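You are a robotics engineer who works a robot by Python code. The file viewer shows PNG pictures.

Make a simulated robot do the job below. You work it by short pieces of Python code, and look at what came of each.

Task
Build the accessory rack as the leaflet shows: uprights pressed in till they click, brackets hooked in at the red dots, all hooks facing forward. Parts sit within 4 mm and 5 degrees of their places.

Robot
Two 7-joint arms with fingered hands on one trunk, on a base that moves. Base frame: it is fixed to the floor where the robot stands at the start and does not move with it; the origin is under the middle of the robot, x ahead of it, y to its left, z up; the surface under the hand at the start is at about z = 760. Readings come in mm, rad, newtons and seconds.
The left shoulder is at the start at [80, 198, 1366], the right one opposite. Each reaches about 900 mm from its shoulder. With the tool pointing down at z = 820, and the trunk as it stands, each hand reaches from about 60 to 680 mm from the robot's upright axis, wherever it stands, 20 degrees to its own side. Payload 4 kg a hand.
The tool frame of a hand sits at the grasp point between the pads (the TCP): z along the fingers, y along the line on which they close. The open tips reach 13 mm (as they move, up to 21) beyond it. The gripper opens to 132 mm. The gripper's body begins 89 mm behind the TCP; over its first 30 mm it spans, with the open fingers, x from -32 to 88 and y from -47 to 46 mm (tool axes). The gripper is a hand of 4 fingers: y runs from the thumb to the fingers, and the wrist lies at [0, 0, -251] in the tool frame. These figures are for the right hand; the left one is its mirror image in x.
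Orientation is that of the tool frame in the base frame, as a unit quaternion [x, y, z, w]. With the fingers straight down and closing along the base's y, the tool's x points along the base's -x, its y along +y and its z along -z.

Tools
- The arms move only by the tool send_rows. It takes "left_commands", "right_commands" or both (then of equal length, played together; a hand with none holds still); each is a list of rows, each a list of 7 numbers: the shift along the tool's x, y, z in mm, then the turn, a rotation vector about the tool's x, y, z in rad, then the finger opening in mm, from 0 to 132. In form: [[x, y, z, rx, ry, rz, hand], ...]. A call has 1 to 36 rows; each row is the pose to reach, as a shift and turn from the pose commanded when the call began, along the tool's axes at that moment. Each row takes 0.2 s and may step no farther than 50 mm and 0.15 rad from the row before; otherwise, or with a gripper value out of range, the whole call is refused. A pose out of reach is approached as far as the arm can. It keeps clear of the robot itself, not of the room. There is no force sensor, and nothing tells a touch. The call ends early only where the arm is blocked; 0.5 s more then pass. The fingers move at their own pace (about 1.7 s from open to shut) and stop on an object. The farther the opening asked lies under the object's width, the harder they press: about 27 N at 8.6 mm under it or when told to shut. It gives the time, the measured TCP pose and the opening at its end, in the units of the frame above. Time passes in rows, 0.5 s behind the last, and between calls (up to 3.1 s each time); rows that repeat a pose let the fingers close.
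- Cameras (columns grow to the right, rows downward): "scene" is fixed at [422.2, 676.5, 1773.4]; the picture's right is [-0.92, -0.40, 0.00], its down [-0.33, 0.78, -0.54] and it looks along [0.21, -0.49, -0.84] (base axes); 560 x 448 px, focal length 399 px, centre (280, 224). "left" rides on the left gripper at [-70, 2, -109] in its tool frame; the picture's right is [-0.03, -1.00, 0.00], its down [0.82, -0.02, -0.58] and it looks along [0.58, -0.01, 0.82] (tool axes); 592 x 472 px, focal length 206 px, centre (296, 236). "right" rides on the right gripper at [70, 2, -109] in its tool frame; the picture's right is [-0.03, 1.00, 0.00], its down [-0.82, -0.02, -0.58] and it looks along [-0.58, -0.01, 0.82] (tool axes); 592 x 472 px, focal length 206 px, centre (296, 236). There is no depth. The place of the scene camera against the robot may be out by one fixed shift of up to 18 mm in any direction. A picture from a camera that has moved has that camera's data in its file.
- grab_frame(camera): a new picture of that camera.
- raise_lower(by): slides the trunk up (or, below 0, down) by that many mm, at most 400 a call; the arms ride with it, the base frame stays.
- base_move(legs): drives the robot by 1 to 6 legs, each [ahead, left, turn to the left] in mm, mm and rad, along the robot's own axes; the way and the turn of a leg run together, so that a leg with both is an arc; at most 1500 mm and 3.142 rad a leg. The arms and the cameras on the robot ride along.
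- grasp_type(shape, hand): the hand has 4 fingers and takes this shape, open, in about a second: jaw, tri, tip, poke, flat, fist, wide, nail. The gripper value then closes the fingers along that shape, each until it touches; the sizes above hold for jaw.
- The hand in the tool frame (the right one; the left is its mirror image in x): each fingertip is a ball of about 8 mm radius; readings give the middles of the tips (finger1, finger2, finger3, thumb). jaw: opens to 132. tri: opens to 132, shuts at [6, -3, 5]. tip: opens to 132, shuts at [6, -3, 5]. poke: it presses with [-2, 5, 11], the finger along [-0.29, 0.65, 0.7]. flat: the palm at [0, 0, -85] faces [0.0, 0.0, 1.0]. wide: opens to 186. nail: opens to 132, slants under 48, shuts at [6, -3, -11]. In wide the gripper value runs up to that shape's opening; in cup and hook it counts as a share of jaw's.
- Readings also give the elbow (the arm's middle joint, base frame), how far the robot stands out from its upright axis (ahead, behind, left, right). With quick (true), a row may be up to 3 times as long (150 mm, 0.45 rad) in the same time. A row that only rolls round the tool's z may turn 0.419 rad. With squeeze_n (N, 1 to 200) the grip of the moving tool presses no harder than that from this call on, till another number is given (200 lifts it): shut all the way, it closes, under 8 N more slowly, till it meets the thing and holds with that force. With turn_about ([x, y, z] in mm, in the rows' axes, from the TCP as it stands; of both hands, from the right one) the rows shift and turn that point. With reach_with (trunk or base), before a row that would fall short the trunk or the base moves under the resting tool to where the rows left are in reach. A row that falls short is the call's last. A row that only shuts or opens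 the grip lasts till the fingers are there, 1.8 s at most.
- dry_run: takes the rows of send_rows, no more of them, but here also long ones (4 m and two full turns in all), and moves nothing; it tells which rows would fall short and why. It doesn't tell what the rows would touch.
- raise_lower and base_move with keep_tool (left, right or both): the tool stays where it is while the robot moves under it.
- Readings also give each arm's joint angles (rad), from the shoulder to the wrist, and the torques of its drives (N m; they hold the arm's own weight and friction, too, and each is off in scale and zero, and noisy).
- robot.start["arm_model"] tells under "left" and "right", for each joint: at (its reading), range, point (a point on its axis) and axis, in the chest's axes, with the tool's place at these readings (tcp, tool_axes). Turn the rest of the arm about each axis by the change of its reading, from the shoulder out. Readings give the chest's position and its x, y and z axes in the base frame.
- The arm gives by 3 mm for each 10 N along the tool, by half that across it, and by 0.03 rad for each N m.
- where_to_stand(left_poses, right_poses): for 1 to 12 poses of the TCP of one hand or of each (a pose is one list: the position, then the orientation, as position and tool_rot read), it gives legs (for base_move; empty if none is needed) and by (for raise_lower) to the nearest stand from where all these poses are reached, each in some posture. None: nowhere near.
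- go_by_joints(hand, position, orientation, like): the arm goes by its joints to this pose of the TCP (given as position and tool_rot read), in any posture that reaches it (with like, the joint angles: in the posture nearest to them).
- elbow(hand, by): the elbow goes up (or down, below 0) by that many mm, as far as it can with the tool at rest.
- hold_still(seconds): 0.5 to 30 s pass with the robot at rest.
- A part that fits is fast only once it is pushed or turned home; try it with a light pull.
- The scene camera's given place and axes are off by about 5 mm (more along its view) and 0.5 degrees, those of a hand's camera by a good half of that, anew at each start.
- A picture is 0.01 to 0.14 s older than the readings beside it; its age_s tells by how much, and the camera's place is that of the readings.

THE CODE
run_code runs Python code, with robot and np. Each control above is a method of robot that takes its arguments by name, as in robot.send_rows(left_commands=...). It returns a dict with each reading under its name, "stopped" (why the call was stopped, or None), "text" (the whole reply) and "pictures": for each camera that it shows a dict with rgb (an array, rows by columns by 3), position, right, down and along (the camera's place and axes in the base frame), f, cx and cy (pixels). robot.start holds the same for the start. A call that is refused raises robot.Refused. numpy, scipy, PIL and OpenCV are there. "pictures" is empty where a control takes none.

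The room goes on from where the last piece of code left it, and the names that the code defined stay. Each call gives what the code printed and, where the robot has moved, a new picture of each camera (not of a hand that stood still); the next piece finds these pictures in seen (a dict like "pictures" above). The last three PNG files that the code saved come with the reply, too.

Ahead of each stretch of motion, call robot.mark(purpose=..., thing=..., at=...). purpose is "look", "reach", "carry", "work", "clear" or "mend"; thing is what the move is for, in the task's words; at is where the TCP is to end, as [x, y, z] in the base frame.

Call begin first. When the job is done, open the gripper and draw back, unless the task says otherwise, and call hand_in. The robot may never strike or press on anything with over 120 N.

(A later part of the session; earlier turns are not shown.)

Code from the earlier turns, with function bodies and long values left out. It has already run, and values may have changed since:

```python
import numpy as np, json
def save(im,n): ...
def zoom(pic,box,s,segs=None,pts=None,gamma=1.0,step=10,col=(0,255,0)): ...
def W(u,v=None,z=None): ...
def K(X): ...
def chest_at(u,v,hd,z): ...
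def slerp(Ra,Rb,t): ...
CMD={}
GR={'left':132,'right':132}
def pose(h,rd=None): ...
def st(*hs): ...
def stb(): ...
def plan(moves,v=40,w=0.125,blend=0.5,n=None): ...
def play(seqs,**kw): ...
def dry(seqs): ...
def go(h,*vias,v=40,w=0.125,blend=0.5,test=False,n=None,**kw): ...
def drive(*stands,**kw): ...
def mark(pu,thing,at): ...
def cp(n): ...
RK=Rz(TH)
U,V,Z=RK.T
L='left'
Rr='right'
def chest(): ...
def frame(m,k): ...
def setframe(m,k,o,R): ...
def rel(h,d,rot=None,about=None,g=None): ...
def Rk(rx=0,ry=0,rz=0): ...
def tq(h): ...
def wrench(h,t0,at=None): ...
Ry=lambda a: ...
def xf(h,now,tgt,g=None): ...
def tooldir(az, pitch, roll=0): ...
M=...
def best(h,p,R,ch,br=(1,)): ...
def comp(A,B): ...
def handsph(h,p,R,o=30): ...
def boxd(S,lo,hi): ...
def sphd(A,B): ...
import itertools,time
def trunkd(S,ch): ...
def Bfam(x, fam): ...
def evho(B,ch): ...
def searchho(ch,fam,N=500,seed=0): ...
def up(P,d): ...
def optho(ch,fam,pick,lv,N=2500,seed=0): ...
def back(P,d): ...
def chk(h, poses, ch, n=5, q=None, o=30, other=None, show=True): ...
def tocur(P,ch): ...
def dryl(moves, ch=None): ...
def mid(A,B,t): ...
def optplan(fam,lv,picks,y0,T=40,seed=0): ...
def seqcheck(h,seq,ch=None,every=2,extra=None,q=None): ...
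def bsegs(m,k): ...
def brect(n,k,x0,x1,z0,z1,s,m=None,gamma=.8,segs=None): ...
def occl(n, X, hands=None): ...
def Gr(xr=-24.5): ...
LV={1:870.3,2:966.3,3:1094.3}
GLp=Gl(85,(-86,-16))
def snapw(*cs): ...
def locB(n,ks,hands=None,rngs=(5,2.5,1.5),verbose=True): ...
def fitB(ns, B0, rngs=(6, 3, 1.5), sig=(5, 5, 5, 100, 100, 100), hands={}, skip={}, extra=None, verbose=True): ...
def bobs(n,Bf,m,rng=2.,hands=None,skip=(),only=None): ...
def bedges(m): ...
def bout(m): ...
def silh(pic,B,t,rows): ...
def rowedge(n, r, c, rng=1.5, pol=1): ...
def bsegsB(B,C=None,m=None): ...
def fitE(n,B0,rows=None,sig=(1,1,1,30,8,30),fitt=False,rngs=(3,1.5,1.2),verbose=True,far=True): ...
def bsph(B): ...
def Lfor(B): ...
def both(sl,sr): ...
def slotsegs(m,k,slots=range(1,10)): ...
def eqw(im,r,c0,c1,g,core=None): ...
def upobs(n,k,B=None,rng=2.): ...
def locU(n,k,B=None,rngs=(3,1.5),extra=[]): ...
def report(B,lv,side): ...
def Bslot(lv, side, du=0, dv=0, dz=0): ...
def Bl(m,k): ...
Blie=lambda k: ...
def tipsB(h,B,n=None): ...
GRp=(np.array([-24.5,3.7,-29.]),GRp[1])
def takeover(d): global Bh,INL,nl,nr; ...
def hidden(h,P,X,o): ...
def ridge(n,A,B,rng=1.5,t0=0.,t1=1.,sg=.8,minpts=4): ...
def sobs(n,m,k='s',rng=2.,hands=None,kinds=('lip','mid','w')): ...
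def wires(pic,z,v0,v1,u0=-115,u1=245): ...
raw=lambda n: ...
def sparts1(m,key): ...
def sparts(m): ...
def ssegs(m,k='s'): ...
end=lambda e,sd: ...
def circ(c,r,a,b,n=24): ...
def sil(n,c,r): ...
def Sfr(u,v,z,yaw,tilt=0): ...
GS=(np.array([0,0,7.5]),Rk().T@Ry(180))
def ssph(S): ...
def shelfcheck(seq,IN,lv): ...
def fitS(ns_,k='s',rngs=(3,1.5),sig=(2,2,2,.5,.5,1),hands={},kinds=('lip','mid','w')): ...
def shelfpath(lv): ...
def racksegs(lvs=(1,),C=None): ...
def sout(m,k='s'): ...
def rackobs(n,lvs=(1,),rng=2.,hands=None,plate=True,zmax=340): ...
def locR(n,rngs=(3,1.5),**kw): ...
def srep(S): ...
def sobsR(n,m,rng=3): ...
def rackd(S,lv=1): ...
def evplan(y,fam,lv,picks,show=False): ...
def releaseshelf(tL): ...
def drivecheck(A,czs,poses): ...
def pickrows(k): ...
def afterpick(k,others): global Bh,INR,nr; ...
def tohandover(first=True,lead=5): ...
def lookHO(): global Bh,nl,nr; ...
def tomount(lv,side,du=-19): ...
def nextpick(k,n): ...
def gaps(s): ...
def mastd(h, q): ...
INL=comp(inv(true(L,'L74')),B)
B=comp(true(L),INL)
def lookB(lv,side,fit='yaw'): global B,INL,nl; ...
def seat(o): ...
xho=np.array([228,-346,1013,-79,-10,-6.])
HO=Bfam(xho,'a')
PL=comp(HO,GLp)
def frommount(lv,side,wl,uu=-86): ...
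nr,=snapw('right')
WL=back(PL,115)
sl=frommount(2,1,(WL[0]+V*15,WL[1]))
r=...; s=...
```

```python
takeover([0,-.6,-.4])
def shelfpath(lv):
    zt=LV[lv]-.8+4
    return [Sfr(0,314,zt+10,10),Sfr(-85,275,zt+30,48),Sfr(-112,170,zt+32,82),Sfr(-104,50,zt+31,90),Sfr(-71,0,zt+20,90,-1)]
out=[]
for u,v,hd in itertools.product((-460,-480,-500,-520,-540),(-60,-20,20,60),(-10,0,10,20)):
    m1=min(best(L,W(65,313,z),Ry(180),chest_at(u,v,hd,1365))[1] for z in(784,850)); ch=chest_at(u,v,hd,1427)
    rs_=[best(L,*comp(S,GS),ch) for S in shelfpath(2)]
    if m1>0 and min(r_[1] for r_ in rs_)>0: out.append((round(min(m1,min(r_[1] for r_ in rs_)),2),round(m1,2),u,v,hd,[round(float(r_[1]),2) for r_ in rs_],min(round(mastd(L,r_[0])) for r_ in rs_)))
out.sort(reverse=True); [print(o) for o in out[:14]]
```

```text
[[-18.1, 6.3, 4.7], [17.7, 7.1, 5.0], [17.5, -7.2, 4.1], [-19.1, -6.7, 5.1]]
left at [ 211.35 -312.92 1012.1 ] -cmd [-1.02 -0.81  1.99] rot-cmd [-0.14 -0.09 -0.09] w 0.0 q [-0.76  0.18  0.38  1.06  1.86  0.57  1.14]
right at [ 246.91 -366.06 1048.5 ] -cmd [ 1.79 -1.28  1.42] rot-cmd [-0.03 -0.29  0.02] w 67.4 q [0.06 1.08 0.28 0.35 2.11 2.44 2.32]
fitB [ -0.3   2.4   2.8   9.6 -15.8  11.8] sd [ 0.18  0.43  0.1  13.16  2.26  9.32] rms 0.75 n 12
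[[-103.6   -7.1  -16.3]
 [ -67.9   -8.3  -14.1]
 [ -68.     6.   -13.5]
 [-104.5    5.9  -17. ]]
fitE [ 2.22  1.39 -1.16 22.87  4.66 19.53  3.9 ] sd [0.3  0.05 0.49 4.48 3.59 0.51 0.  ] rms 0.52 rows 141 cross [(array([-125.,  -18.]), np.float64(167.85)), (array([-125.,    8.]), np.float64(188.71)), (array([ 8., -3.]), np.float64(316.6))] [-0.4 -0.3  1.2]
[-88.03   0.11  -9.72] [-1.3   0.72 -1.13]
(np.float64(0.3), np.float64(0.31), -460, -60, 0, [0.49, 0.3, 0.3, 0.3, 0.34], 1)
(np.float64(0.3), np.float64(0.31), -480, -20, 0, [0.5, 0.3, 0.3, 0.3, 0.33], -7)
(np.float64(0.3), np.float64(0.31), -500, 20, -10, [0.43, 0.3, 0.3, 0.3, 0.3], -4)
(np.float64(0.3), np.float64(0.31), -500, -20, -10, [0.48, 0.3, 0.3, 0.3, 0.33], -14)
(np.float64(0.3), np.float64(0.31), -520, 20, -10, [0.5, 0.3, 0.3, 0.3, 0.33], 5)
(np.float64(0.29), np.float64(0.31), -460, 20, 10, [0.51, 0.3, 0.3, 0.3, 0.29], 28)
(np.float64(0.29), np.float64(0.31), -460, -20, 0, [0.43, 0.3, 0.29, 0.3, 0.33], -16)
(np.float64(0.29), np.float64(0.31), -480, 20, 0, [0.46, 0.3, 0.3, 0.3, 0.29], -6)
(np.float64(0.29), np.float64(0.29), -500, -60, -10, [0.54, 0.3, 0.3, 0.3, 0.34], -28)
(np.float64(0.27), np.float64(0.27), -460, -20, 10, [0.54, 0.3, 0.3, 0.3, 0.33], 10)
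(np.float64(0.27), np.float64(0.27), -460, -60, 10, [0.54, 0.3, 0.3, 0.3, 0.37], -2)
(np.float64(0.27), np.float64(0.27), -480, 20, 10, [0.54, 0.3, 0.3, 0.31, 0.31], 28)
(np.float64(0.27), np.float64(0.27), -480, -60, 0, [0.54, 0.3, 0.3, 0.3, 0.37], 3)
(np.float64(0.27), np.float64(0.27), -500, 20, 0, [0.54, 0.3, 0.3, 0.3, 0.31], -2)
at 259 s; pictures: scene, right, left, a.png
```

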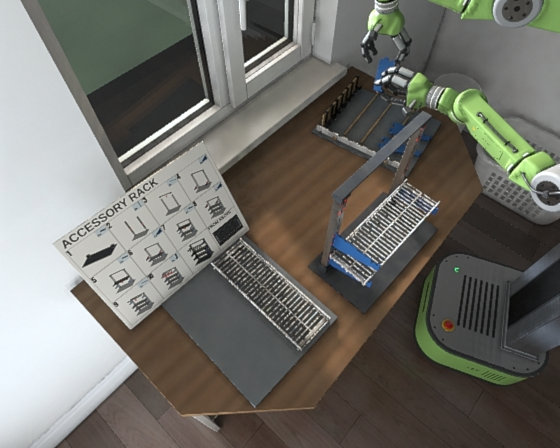

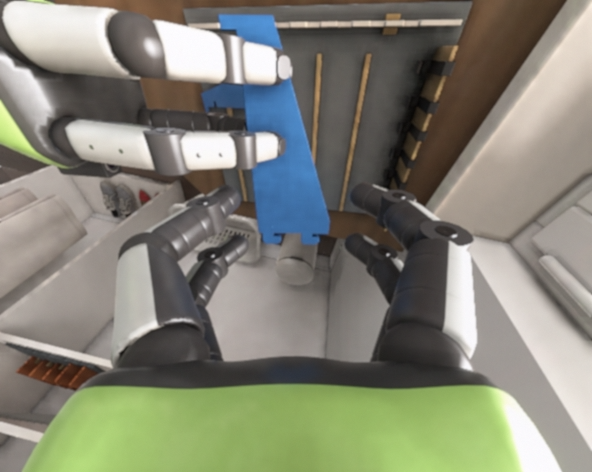

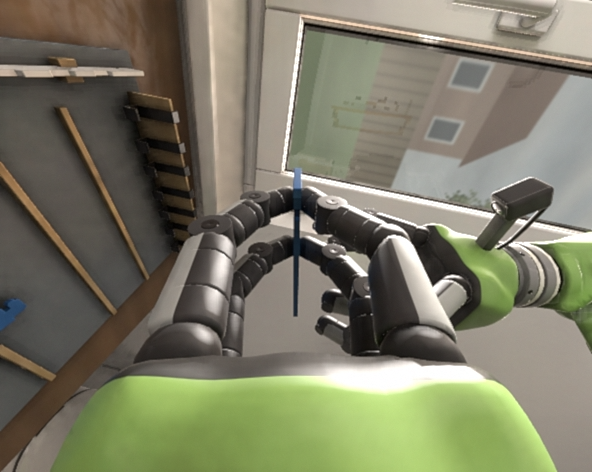

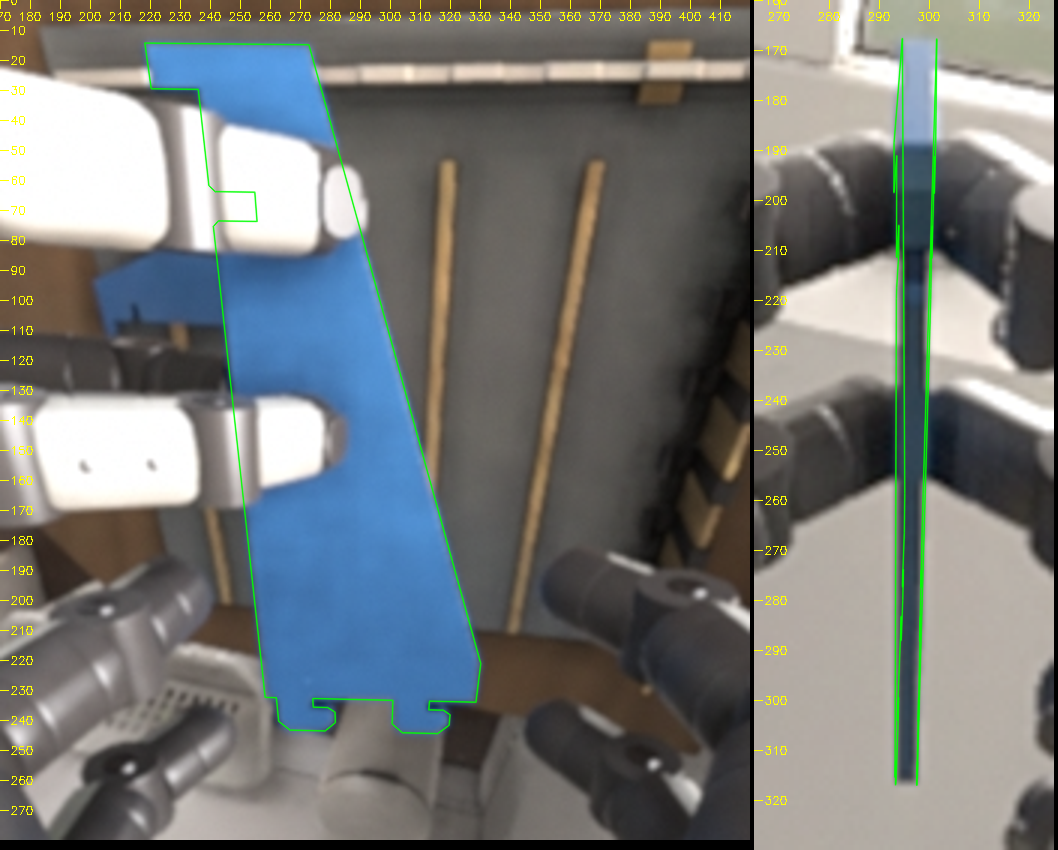

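```python
C2=(-470,20,10); chC=chest_at(*C2,1427)
for P in [(W(u,v,z),tooldir(az,pt)) for u,v,z,az,pt in((-80,-320,1030,65,17),(-60,-320,1020,65,17),(-60,-320,1020,55,15),(-80,-320,1020,55,15))]:
    q,m=best(Rr,*P,chC); print(q.round(2),round(m,2),round(mastd(Rr,q)),[hidden(Rr,P,X+Z*96,132) for X in pts_] if (pts_:=[W(-127,-160,875),W(-10,-160,875),W(-67,0,880)]) else 0)
PARK=(W(-65,-320,1022),tooldir(60,16)); tp=tocur(PARK,chC); print(K(tp[0]))
a=CMD[Rr]; pkR=comp(Blie('b2'),GRp)[1]
sl=plan({L:tomount(2,-1,-18.5)},n=22)[L]
sr=plan({Rr:[(a[0]+RK@[0,-20,3],slerp(a[1],pkR,.3),67),(W(150,-520,1010),pkR),(*tp,132)]},w=.135)[Rr]
s=both(sl,sr); r=dry(s); seqcheck(L,s[L],extra=bsph(INL),every=3); seqcheck(Rr,s[Rr],every=4); gaps(s)
print([round(mastd(L,best(L,*P[:2],chest())[0])) for P in s[L]]); print([round(mastd(Rr,best(Rr,*P[:2],chest())[0])) for P in s[Rr]])
```

```text
[ 0.91 -0.71  1.49  1.11  2.39  2.59 -1.25] 0.17 72 [False, False, False]
[ 0.88 -0.6   1.39  1.11  2.41  2.57 -1.19] 0.27 75 [True, False, False]
[ 0.86 -0.59  1.27  1.27  2.38  2.58 -1.01] 0.29 73 [True, False, True]
[ 0.9  -0.66  1.29  1.32  2.36  2.6  -1.07] 0.26 73 [True, False, True]
[  13.5  -631.39  962.1 ]
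22 rows: every row is in reach
left fingertips at the last pose, as now bent (base frame): [[271.0, -53.0, 958.0], [304.0, -66.0, 961.0], [309.0, -53.0, 961.0], [275.0, -40.0, 958.0]]
right fingertips at the last pose, as now bent (base frame): [[204.0, -538.0, 951.0], [224.0, -509.0, 961.0], [291.0, -560.0, 961.0], [270.0, -588.0, 951.0]]
1 [ 200. -313. 1012.] [-0.77  0.08  0.52  0.99  1.82  0.57  1.18] m 0.95 frame 82 low 965
4 [ 119. -307. 1018.] [-0.86 -0.23  0.72  1.22  1.93  0.84  1.  ] m 0.92 frame 63 low 975
7 [  40. -282. 1015.] [-0.93 -0.35  0.68  1.57  1.97  1.3   0.84] m 0.80 frame 81 low 982
10 [ -28. -257. 1010.] [-0.94 -0.34  0.52  1.9   1.93  1.76  0.7 ] m 0.67 frame 60 low 975
13 [ -76. -231. 1001.] [-0.85 -0.48  0.73  1.89  1.94  2.07  0.64] m 0.67 frame 65 low 979
16 [-111. -204.  990.] [-0.68 -0.61  0.95  1.8   2.01  2.29  0.58] m 0.54 frame 50 low 963
19 [-127. -173.  975.] [-0.44 -0.67  1.16  1.59  2.11  2.45  0.51] m 0.41 frame 17 low 934
22 [-114. -150.  964.] [-0.3  -0.56  1.22  1.36  2.16  2.54  0.45] m 0.32 frame 1 low 913
1 [ 245. -367. 1047.] [0.06 1.08 0.25 0.38 2.11 2.44 2.26] m 0.34 frame 221 low 1025
5 [ 235. -399. 1046.] [0.1  0.74 0.65 0.45 2.03 2.53 1.64] m 0.33 frame 222 low 1026
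9 [ 190. -464. 1027.] [0.22 0.24 1.17 0.49 2.09 2.5  1.02] m 0.37 frame 268 low 1011
13 [ 138. -527. 1006.] [ 0.38 -0.15  1.35  0.75  2.17  2.51  0.35] m 0.30 frame 299 low 992
17 [  75. -581.  984.] [ 0.6  -0.43  1.28  1.17  2.26  2.57 -0.38] m 0.29 frame 342 low 965
21 [  17. -629.  963.] [ 0.86 -0.58  1.29  1.25  2.35  2.63 -1.11] m 0.24 frame 398 low 945
22 [  14. -631.  962.] [ 0.88 -0.66  1.43  1.13  2.44  2.51 -1.07] m 0.22 frame 399 low 944
hands [16, 23, 18, 16, 40, 73, 94, 108, 124, 144, 166, 186, 194, 219, 242, 266, 293, 315, 335, 362, 380, 387]
shelf [152, 147, 145, 146, 147, 150, 138, 129, 123, 117, 111, 106, 100, 94, 89, 84, 75, 61, 47, 35, 28, 25]
[74, 83, 110, 121, 113, 119, 145, 149, 149, 145, 157, 147, 150, 149, 144, 137, 127, 119, 100, 85, 73, 69]
[213, 210, 202, 192, 180, 164, 146, 131, 116, 102, 88, 80, 67, 56, 57, 52, 52, 57, 55, 66, 74, 69]
at 259 s; pictures: scene
```

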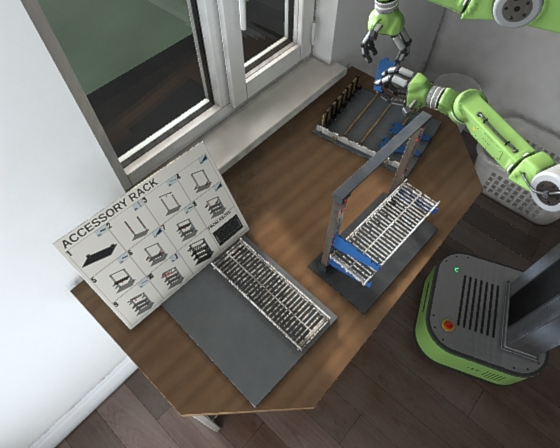

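```python
import inspect
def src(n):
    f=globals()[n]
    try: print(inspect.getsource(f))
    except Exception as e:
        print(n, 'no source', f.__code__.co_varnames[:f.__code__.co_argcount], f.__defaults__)
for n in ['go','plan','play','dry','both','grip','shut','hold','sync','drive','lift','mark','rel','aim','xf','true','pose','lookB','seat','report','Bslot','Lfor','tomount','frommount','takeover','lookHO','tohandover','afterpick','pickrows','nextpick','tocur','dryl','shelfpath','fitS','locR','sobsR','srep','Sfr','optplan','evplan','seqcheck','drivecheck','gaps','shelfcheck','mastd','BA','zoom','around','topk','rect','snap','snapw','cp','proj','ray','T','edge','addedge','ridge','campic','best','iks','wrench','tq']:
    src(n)
print(len(s[L]), s[L][-1], s[Rr][-1])
```

```text
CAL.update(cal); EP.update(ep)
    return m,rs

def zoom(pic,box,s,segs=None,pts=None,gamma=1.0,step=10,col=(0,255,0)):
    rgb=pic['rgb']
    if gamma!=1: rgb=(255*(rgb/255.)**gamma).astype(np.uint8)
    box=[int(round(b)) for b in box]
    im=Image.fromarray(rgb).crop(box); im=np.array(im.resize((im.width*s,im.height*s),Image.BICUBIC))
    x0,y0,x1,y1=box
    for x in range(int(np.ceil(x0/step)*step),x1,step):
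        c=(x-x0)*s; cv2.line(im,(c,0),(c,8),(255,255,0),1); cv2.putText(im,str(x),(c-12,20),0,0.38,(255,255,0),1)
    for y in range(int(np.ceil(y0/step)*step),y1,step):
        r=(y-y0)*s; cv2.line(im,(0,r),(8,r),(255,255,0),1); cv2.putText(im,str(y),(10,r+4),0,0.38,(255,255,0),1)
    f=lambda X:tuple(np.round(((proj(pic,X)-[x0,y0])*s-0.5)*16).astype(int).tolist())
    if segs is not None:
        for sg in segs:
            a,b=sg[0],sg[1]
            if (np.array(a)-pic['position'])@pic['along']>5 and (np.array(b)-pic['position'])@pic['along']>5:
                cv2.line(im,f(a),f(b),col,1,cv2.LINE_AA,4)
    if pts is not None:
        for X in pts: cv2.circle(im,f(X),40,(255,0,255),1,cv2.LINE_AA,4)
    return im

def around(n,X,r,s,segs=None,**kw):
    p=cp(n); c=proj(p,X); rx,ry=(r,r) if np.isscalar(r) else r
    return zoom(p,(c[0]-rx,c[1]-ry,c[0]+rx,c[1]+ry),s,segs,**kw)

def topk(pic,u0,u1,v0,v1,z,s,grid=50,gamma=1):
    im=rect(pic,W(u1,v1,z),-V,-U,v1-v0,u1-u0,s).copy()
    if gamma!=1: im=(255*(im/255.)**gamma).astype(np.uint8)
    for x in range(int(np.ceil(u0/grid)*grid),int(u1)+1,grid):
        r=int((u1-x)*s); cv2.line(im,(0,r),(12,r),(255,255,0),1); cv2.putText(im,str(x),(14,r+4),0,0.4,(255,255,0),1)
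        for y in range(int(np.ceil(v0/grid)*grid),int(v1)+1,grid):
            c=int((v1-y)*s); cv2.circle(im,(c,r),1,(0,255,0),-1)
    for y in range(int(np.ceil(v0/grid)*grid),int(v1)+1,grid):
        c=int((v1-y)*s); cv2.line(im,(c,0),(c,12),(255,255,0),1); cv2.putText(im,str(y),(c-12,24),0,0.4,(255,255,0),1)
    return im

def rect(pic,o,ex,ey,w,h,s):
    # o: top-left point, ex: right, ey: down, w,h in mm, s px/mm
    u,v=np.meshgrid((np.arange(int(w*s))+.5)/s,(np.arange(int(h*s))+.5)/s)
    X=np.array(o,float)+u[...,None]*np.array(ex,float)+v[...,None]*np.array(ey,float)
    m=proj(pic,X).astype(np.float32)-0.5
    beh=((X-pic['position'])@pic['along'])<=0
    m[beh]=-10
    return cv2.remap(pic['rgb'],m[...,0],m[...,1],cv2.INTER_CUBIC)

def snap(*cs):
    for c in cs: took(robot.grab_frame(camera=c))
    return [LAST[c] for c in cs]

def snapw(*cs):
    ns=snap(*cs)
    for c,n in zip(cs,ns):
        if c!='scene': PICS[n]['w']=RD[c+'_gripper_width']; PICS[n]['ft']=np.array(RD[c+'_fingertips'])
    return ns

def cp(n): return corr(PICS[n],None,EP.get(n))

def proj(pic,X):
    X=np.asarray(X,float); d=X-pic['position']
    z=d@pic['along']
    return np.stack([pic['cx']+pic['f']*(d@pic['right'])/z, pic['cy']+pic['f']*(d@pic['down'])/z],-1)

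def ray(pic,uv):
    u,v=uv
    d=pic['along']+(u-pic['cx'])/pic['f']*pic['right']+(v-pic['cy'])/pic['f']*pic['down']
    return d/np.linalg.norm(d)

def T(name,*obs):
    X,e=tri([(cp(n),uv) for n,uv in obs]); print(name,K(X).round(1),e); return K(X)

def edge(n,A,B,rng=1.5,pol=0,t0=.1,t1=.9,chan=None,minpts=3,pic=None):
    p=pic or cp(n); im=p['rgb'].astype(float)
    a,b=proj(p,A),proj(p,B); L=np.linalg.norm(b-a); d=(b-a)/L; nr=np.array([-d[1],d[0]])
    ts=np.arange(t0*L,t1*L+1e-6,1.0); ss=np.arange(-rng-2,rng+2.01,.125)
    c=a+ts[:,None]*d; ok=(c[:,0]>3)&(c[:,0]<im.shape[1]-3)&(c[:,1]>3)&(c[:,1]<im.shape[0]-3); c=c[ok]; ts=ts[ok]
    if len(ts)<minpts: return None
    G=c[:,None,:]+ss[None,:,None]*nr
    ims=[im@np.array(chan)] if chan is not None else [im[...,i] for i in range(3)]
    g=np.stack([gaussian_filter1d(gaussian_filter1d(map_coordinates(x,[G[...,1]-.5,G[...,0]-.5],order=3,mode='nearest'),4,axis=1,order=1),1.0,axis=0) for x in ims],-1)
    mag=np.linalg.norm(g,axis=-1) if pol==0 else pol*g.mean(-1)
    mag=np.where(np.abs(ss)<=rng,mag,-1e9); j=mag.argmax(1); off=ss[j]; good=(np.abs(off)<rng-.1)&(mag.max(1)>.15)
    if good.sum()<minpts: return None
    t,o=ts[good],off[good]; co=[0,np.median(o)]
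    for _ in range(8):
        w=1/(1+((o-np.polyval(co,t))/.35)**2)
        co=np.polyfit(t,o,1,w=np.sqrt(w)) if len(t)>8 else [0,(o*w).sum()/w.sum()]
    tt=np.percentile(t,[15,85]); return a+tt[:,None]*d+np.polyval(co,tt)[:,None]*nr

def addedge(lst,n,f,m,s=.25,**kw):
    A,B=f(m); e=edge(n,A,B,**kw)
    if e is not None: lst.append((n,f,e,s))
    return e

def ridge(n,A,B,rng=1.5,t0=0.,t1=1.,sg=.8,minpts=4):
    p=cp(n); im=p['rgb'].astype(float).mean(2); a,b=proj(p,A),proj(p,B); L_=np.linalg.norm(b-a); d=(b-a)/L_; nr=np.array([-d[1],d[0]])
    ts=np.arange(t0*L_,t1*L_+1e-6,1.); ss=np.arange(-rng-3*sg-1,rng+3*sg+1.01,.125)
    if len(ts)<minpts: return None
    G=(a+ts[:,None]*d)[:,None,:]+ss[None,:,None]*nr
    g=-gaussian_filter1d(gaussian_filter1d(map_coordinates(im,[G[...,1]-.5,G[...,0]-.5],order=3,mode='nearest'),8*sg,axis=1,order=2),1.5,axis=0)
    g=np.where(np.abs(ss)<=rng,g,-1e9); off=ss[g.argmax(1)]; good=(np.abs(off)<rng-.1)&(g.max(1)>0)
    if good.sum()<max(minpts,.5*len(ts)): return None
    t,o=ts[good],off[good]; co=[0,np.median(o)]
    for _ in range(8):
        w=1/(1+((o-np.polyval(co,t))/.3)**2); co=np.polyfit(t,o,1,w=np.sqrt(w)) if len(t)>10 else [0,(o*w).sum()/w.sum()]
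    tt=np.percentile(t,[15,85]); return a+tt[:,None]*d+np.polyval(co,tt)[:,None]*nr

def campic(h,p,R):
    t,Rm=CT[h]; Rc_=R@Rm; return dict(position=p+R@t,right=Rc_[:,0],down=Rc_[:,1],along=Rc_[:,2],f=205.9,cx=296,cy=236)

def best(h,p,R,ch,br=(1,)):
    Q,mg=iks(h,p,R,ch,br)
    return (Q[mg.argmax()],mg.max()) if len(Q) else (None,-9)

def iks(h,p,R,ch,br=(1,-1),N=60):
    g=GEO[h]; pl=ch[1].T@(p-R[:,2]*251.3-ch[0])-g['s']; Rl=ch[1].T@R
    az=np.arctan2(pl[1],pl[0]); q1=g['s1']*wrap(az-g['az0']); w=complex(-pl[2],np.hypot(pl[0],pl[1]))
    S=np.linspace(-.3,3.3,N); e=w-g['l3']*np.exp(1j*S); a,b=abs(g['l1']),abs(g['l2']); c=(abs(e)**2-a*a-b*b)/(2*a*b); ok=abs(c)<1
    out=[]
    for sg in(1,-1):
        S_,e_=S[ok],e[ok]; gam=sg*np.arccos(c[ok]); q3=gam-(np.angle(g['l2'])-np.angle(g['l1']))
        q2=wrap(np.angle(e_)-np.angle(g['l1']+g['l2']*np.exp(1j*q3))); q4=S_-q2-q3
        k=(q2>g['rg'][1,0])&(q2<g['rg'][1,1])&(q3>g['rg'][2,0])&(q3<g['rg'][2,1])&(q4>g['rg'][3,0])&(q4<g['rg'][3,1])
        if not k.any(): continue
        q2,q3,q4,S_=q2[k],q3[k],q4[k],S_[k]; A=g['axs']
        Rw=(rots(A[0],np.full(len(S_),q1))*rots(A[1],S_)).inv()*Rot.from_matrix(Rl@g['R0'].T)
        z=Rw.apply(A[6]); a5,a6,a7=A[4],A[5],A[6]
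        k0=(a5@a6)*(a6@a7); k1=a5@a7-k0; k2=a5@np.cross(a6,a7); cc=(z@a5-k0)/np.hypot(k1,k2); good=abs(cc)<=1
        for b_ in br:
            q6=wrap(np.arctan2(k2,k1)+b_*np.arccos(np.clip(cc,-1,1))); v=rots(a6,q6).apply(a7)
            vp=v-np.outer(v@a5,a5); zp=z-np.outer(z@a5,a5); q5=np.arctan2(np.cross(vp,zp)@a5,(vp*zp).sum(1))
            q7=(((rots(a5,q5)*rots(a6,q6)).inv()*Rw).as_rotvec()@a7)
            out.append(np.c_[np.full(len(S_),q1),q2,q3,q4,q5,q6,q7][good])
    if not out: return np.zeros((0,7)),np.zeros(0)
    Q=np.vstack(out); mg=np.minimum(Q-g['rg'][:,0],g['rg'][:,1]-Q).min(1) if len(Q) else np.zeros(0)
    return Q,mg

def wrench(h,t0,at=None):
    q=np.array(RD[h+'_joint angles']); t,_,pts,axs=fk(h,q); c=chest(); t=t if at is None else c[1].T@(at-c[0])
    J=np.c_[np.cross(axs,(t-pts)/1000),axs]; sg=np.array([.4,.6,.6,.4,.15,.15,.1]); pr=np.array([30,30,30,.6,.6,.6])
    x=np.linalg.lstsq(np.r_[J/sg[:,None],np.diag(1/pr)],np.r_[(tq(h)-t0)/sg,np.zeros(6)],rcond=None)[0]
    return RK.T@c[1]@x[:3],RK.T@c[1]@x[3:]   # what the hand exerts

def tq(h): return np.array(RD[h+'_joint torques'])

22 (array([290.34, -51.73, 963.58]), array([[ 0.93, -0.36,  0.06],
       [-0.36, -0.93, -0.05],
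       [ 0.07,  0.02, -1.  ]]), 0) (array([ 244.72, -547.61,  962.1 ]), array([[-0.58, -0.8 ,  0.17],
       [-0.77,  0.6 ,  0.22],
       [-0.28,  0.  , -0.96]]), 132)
at 259 s; pictures: none, as the robot has not moved
```

```python
print([round(mastd(L,best(L,*r_[:2],chest())[0])) for r_ in s[L]])
mark('carry','bracket',s[L][-1][0]); play(s); st(); lookB.prev=None; o=lookB(2,-1)
```

```text
[74, 83, 110, 121, 113, 119, 145, 149, 149, 145, 157, 147, 150, 149, 144, 137, 127, 119, 100, 85, 73, 69]
left at [-113.62 -149.47  964.8 ] -cmd [-0.09  0.43  1.22] rot-cmd [ 0.24  0.   -0.11] w 0.0 q [-0.3  -0.56  1.25  1.35  2.13  2.57  0.42]
right at [  15.37 -633.36  960.5 ] -cmd [ 1.87 -1.97 -1.6 ] rot-cmd [ 0.28  0.07 -0.13] w 131.9 q [ 0.88 -0.68  1.5   1.07  2.46  2.5  -1.06]
L83 shift [-0.52 -0.62  0.25] rot [ 3.12  0.39 -0.47] sd [0.94 0.63 0.69 2.07 2.64 2.81] rms 1.78 n 15
fitE [0.03 0.74 0.02 0.   0.18 6.41 3.9 ] sd [0.05 0.06 0.05 1.96 0.5  0.69 0.  ] rms 0.41 rows 76 cross [(array([-125.,  -18.]), np.float64(168.18)), (array([-125.,    8.]), np.float64(189.51))] [-1.5 -3.1]
hook tips vs slot centres: upper [-8.54 -0.86  2.19] lower [-8.58 -0.63  2.19] rot [0.41 0.08 0.24]
at 264 s; pictures: scene, right, left, a.png
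```

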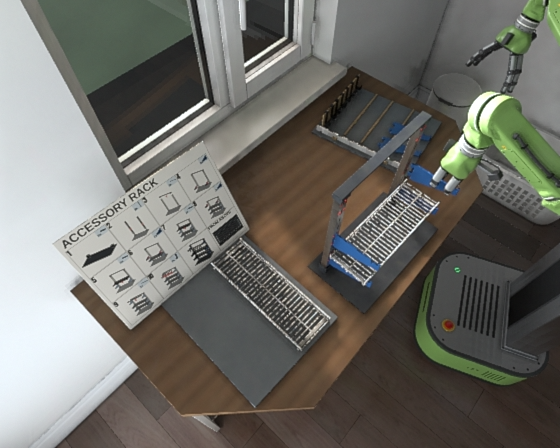

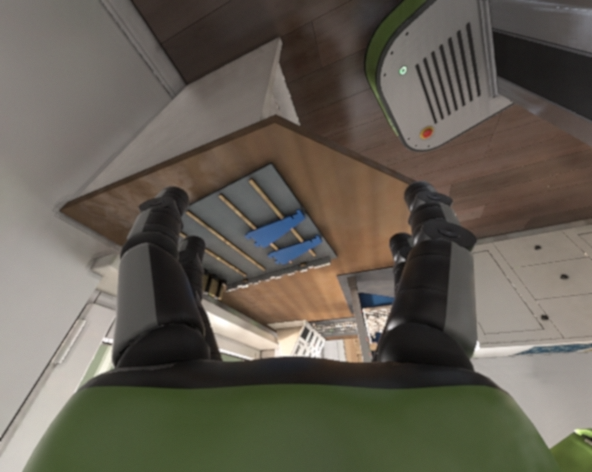

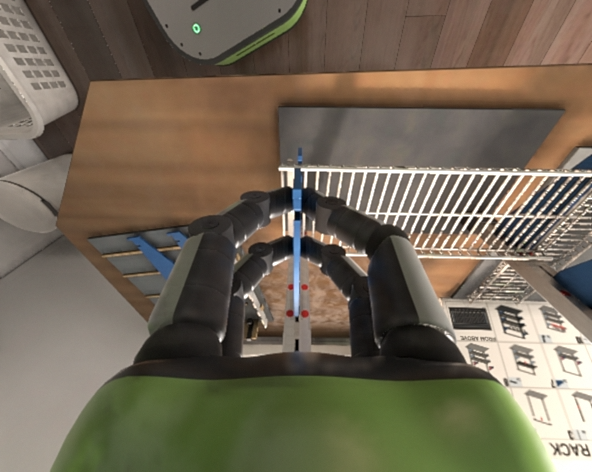

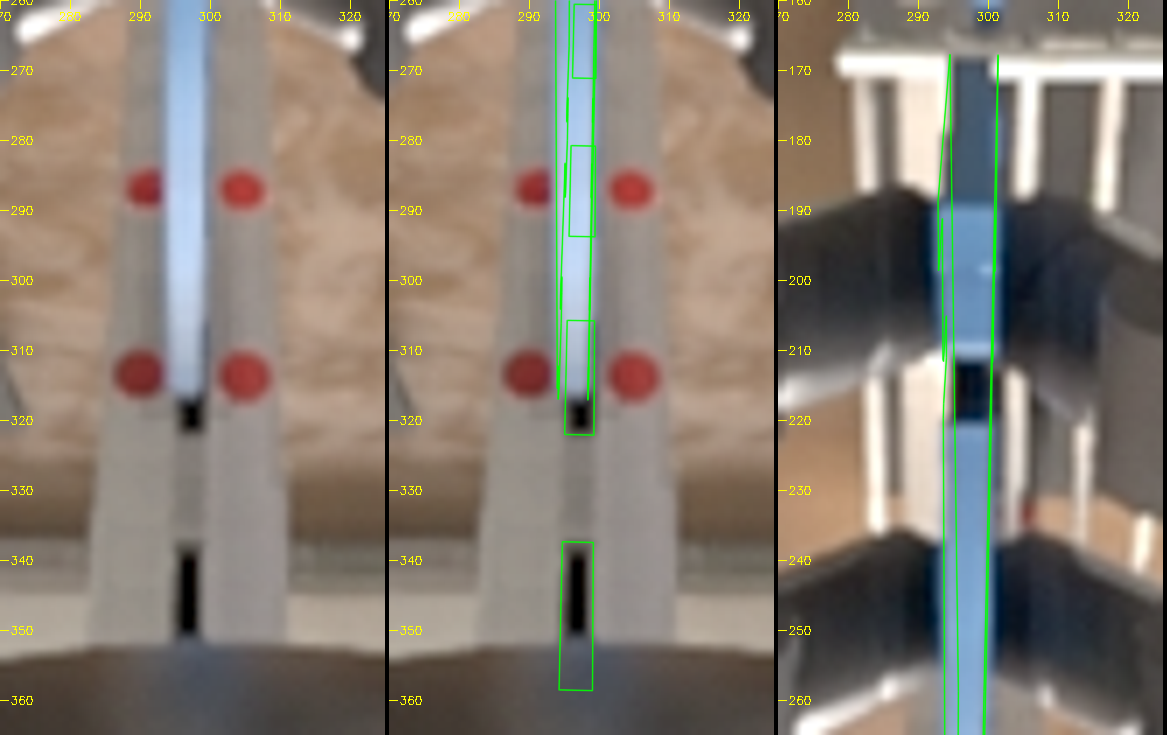

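```python
t0=tq(L); P=xf(L,B,Bslot(2,-1,-12.5)); mark('work','bracket',P[0]+U*12); go(L,P,n=3); st(L); o=lookB(2,-1); print(wrench(L,t0))
```

```text
left at [-105.97 -150.3   961.5 ] -cmd [ 0.53 -1.69  0.24] rot-cmd [0.2  0.01 0.23] w 0.0 q [-0.3  -0.53  1.22  1.34  2.15  2.56  0.43]
L84 shift [-0.06 -1.   -0.16] rot [ 0.67 -0.23 -0.8 ] sd [0.95 0.62 0.72 2.44 2.69 2.82] rms 1.63 n 12
fitE [0.03 0.62 0.01 0.06 0.18 7.67 3.9 ] sd [0.05 0.06 0.05 1.79 0.5  0.69 0.  ] rms 0.46 rows 74 cross [(array([-125.,  -18.]), np.float64(168.26)), (array([-125.,    8.]), np.float64(189.84))] [-1.5 -4. ]
hook tips vs slot centres: upper [-0.06  0.17 -1.6 ] lower [-0.01  0.08 -1.6 ] rot [-0.15 -0.09  0.75]
(array([ 1.45,  0.77, -0.7 ]), array([-0.21,  0.12, -0.05]))
at 265 s; pictures: scene, left, a.png
```

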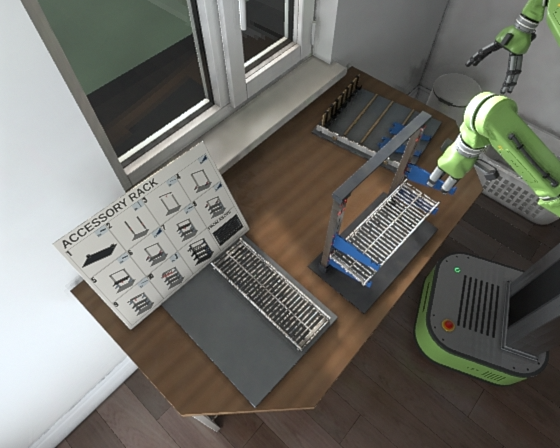

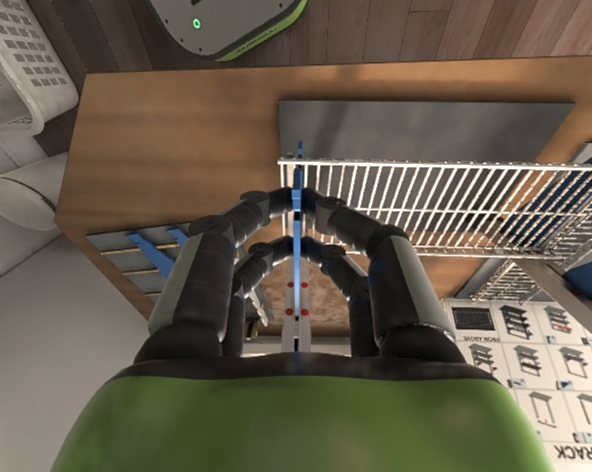

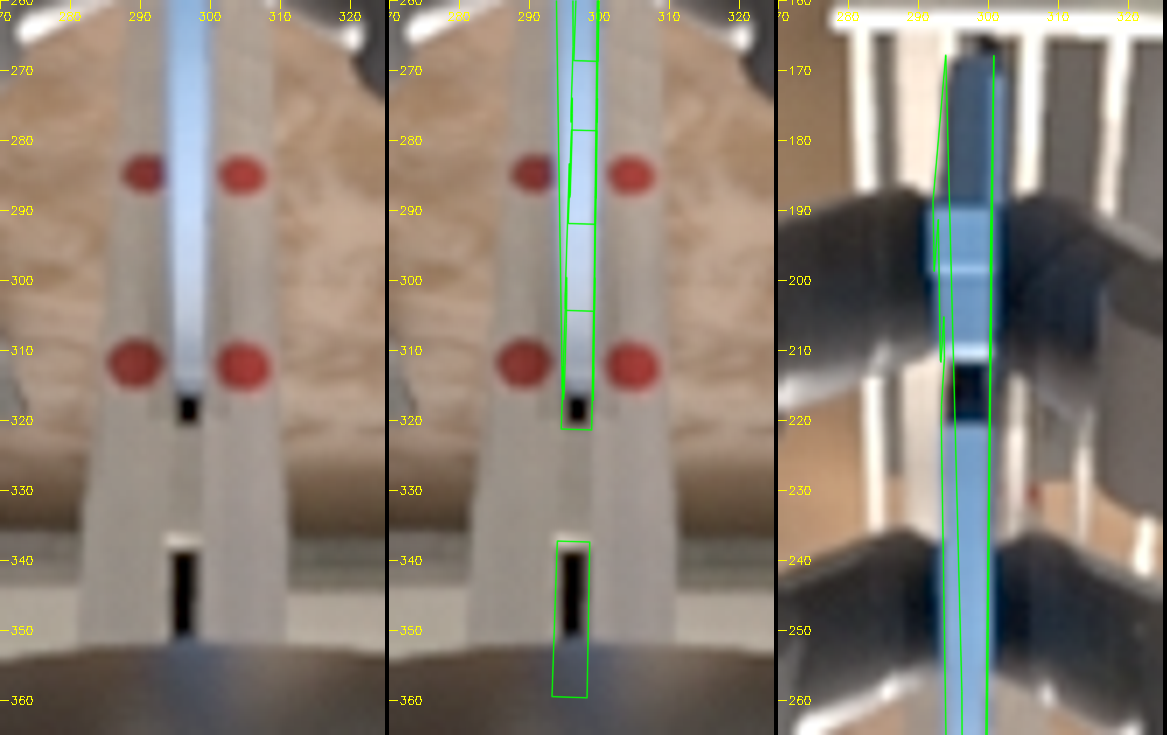

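```python
play({L:[(*rel(L,d)[:2],0) for d in([1.2,0,1.0],[3.5,0,1.3],[5,0,1.3])]}); st(L); print(wrench(L,t0)); o=lookB(2,-1)
```

```text
left at [-101.31 -149.66  963.5 ] -cmd [ 0.19 -1.05  0.94] rot-cmd [0.2  0.01 0.23] w 0.0 q [-0.3  -0.51  1.22  1.32  2.15  2.56  0.44]
(array([ 4.53, -0.58, -0.83]), array([0.04, 0.59, 0.01]))
L85 shift [ 0.74 -1.05 -0.68] rot [-0.75 -0.69 -0.76] sd [0.94 0.61 0.74 2.44 2.69 2.83] rms 1.77 n 11
fitE [0.03 0.12 0.01 0.39 0.17 0.99 3.9 ] sd [0.05 0.06 0.05 1.8  0.5  0.72 0.  ] rms 0.39 rows 70 cross [(array([-125.,  -18.]), np.float64(168.17)), (array([-125.,    8.]), np.float64(189.81))] [-0.8 -3.5]
hook tips vs slot centres: upper [ 5.23  0.19 -0.96] lower [ 5.31  0.08 -0.95] rot [-0.2  -0.14  0.82]
at 266 s; pictures: scene, left, a.png
```

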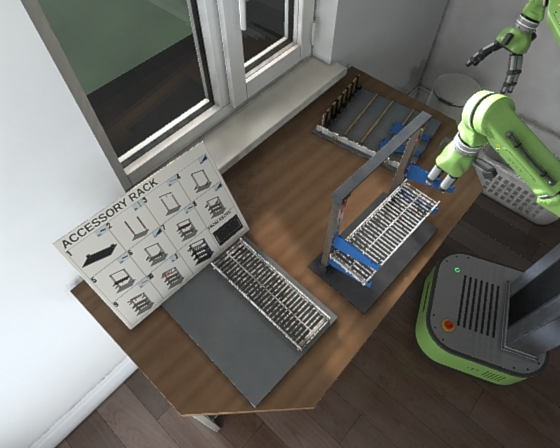

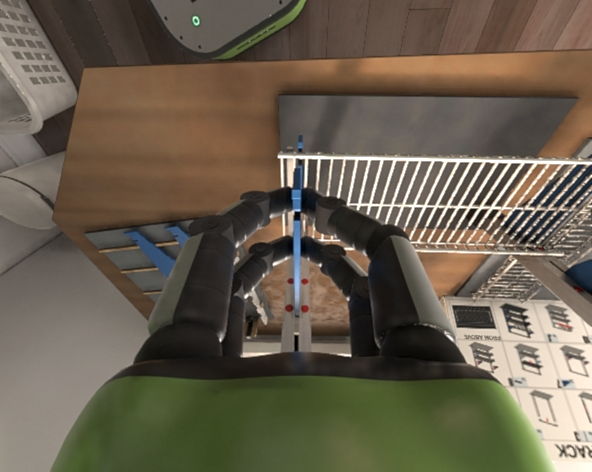

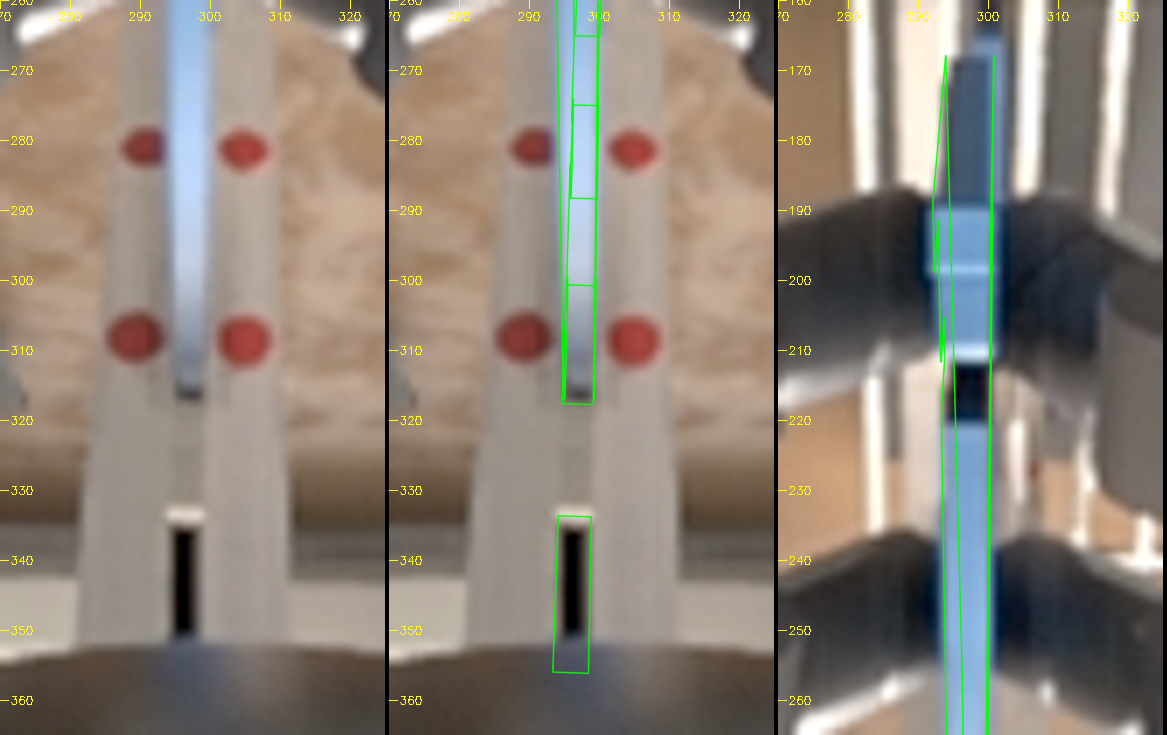

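```python
seat(o); o=lookB(2,-1)
```

```text
left at [ -95.71 -149.53  955.1 ] -cmd [ 2.92 -0.93  1.09] rot-cmd [ 0.35 -0.2   0.24] w 0.0 q [-0.3  -0.48  1.18  1.33  2.17  2.52  0.46]
(array([-6.13, -1.8 ,  0.35]), array([ 0.33,  0.49, -0.02]))
L86 shift [ 0.73 -1.23  0.24] rot [-3.02 -0.46 -0.92] sd [0.92 0.59 0.66 2.51 2.72 2.84] rms 1.23 n 10
fitE [ 0.04  0.44  0.02 -0.72  0.19  4.32  3.9 ] sd [0.05 0.06 0.05 1.79 0.5  0.7  0.  ] rms 0.54 rows 76 cross [(array([-125.,  -18.]), np.float64(168.97)), (array([-125.,    8.]), np.float64(190.0))] [-3.7 -3.8]
hook tips vs slot centres: upper [11.67  0.09 -7.53] lower [11.85 -0.05 -7.53] rot [-0.26 -0.32  1.03]
at 269 s; pictures: scene, left, a.png
```

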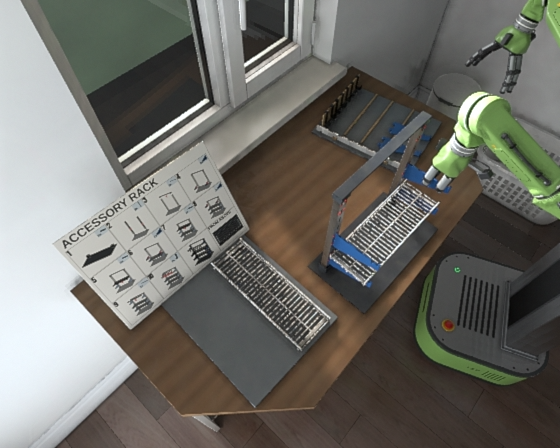

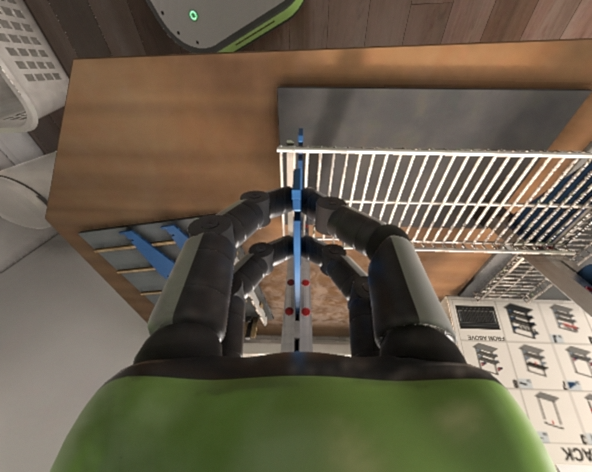

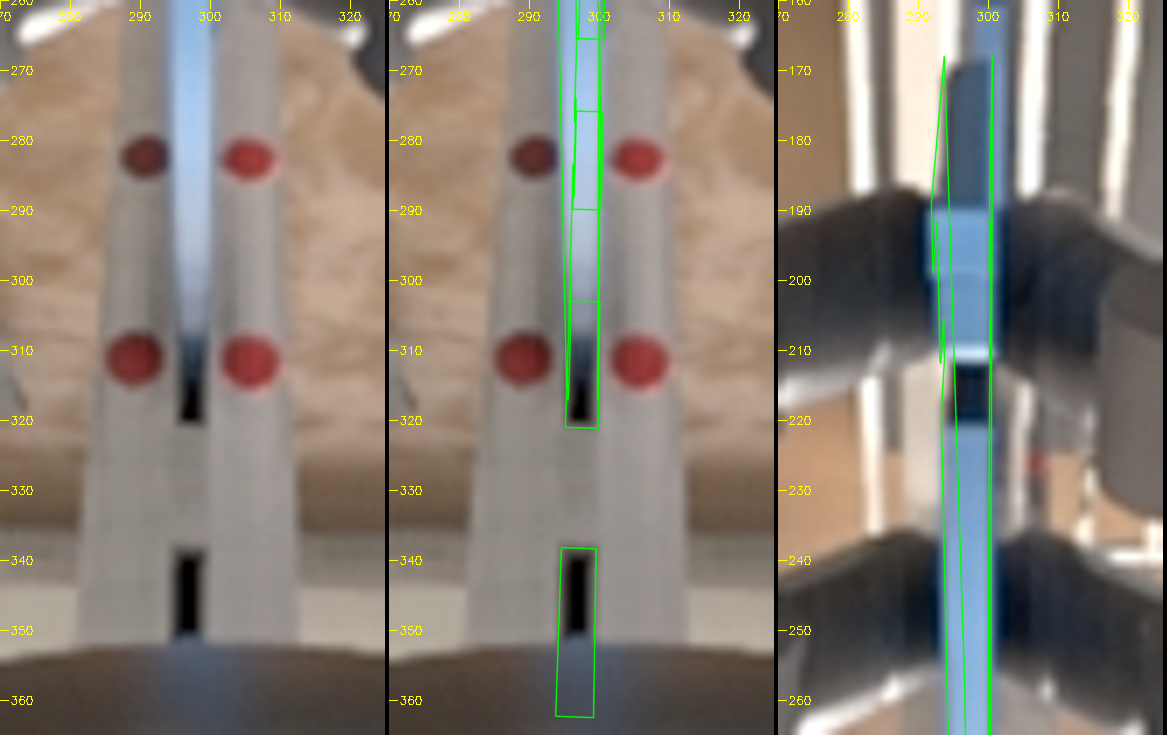

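```python
import linecache
ks=[k for k in linecache.cache if not k.startswith('/usr') and 'site-packages' not in k]
print(len(ks),ks[:3],ks[-3:])
CODE={k:''.join(linecache.cache[k][2]) for k in ks if len(linecache.cache[k])>2}
for i,(k,c) in enumerate(CODE.items()):
    if 'shelf' in c and ('play(' in c or 'go(' in c or 'drive(' in c): print(i,k,len(c))
```

```text
196 ['code0', 'code1', 'code2'] ['code193', 'code194', 'code195']
143 code143 360
149 code149 1021
153 code153 558
161 code161 495
195 code195 345
at 269 s; pictures: none, as the robot has not moved
```

```python
S1=frame(M,'s'); chC=chest_at(*C2,1365)
tl=tocur((W(-62,300,1008),Ry(180)),chC); print(K(tl[0]))
a=CMD[L]; p=a[0]+U*3.; first=[(p,a[1],24)]*3; CMD[L]=(p,a[1]); GR[L]=24
sl=first+plan({L:[(p+Z*46,a[1],24),(W(-112,-80,1007),slerp(a[1],tl[1],.4),24),(*tl,132)]})[L]; CMD[L]=a; GR[L]=0
s={L:sl}; r=dry(s); seqcheck(L,sl,every=1)
print([round(boxd(handsph(L,*r_[:2],r_[2]),[-133,-152,912],[-7,-148,973])) for r_ in sl],[round(mastd(L,best(L,*P[:2],chest())[0])) for P in sl])
TOPZ=974; drivecheck(C2,[1365,1427],{L:(tl,132),Rr:(CMD[Rr],132)})
for P in [(W(65,313,z),Ry(180)) for z in(900,830,784)]: print(best(L,*P,chC))
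```

```text
[-120.74  -26.77 1004.5 ]
10 rows: every row is in reach
left fingertips at the last pose, as now bent (base frame): [[306.0, 61.0, 1000.0], [342.0, 58.0, 1001.0], [344.0, 70.0, 1000.0], [308.0, 74.0, 1000.0]]
1 [ -96. -149.  954.] [-0.29 -0.56  1.32  1.2   2.26  2.42  0.53] m 0.34 frame 40 low 939
2 [ -96. -149.  954.] [-0.29 -0.56  1.32  1.2   2.26  2.42  0.53] m 0.34 frame 40 low 939
3 [ -96. -149.  954.] [-0.29 -0.56  1.32  1.2   2.26  2.42  0.53] m 0.34 frame 40 low 939
4 [ -96. -149.  968.] [-0.29 -0.52  1.27  1.26  2.17  2.54  0.44] m 0.32 frame 40 low 953
5 [ -96. -145.  992.] [-0.28 -0.59  1.47  1.14  2.16  2.54  0.44] m 0.19 frame 41 low 977
6 [-102. -120. 1003.] [-0.22 -0.54  1.4   1.22  2.01  2.73  0.25] m 0.13 frame 46 low 988
7 [-110.  -87. 1006.] [-0.13 -0.61  1.57  1.06  2.1   2.61  0.31] m 0.09 frame 52 low 992
8 [-116.  -54. 1006.] [-0.04 -0.56  1.55  1.03  2.04  2.67  0.25] m 0.11 frame 55 low 992
9 [-120.  -34. 1005.] [ 0.   -0.51  1.52  1.01  1.99  2.71  0.22] m 0.14 frame 57 low 992
10 [-121.  -27. 1004.] [ 0.02 -0.49  1.51  1.    1.97  2.72  0.21] m 0.14 frame 58 low 992
[8, 8, 8, 8, 10, 17, 39, 26, 39, 44] [69, 69, 69, 67, 68, 55, 43, 29, 22, 20]
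left [18, 18, 18, 18, 18, 18, 18, 22, 54, 55, 61]
right [367, 329, 293, 259, 228, 203, 171, 130, 88, 88, 102]
(array([-0.01,  0.35,  0.38,  1.11,  2.28,  2.33,  0.54]), np.float64(0.5370708978748051))
(array([-0.01,  0.44,  0.14,  1.08,  2.46,  2.03,  0.72]), np.float64(0.4003045970945047))
(array([-0.01,  0.42,  0.24,  0.81,  2.59,  1.77,  0.85]), np.float64(0.27146973190175405))
at 269 s; pictures: scene
```

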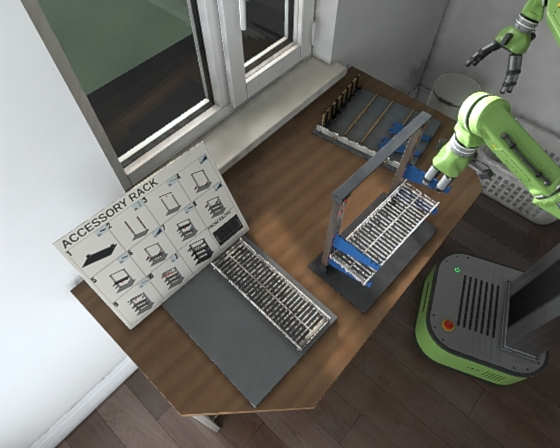

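```python
mark('clear','bracket',tl[0]); play(s); st(L)
print(chest()[0][2], K(pose(L)[0]))
assert pose(L)[0][2]>1000
mark('reach','shelf',W(-62,300,1006)); drive(C2); stb(); st()
nl,nr,ns=snapw('left','right','scene')
setframe(M,'s',W(65.7,313.5,777.5),Rk())
save(zoom(cp(nr),(180,130,440,350),4,racksegs((1,2))),'a.png'); save(zoom(cp(nl),(170,60,420,350),4,racksegs((1,2))+ssegs(M)[:4]+ssegs(M)[-1:]),'b.png')
```

```text
left at [-121.01  -28.79 1004.6 ] -cmd [-0.27 -2.03  0.1 ] rot-cmd [-0.   -0.   -0.15] w 101.7 q [ 0.01 -0.48  1.47  1.03  1.98  2.71  0.22]
1368.3 [-121.01  -28.79 1004.6 ]
base [-469.86   15.68] hd 9.9 chest z 1367.8 t 274.4 {'left': 'L86', 'right': 'R40', 'scene': 'S32'}
left at [ -53.2   295.46 1004.8 ] -cmd [0. 0. 0.] rot-cmd [0. 0. 0.] w 130.1 q [ 0.01 -0.48  1.47  1.02  1.98  2.71  0.23]
right at [ -59.72 -322.36  961.3 ] -cmd [0. 0. 0.] rot-cmd [0. 0. 0.] w 131.9 q [ 0.88 -0.65  1.44  1.11  2.45  2.5  -1.07]
at 274 s; pictures: scene, right, left, a.png, b.png
```

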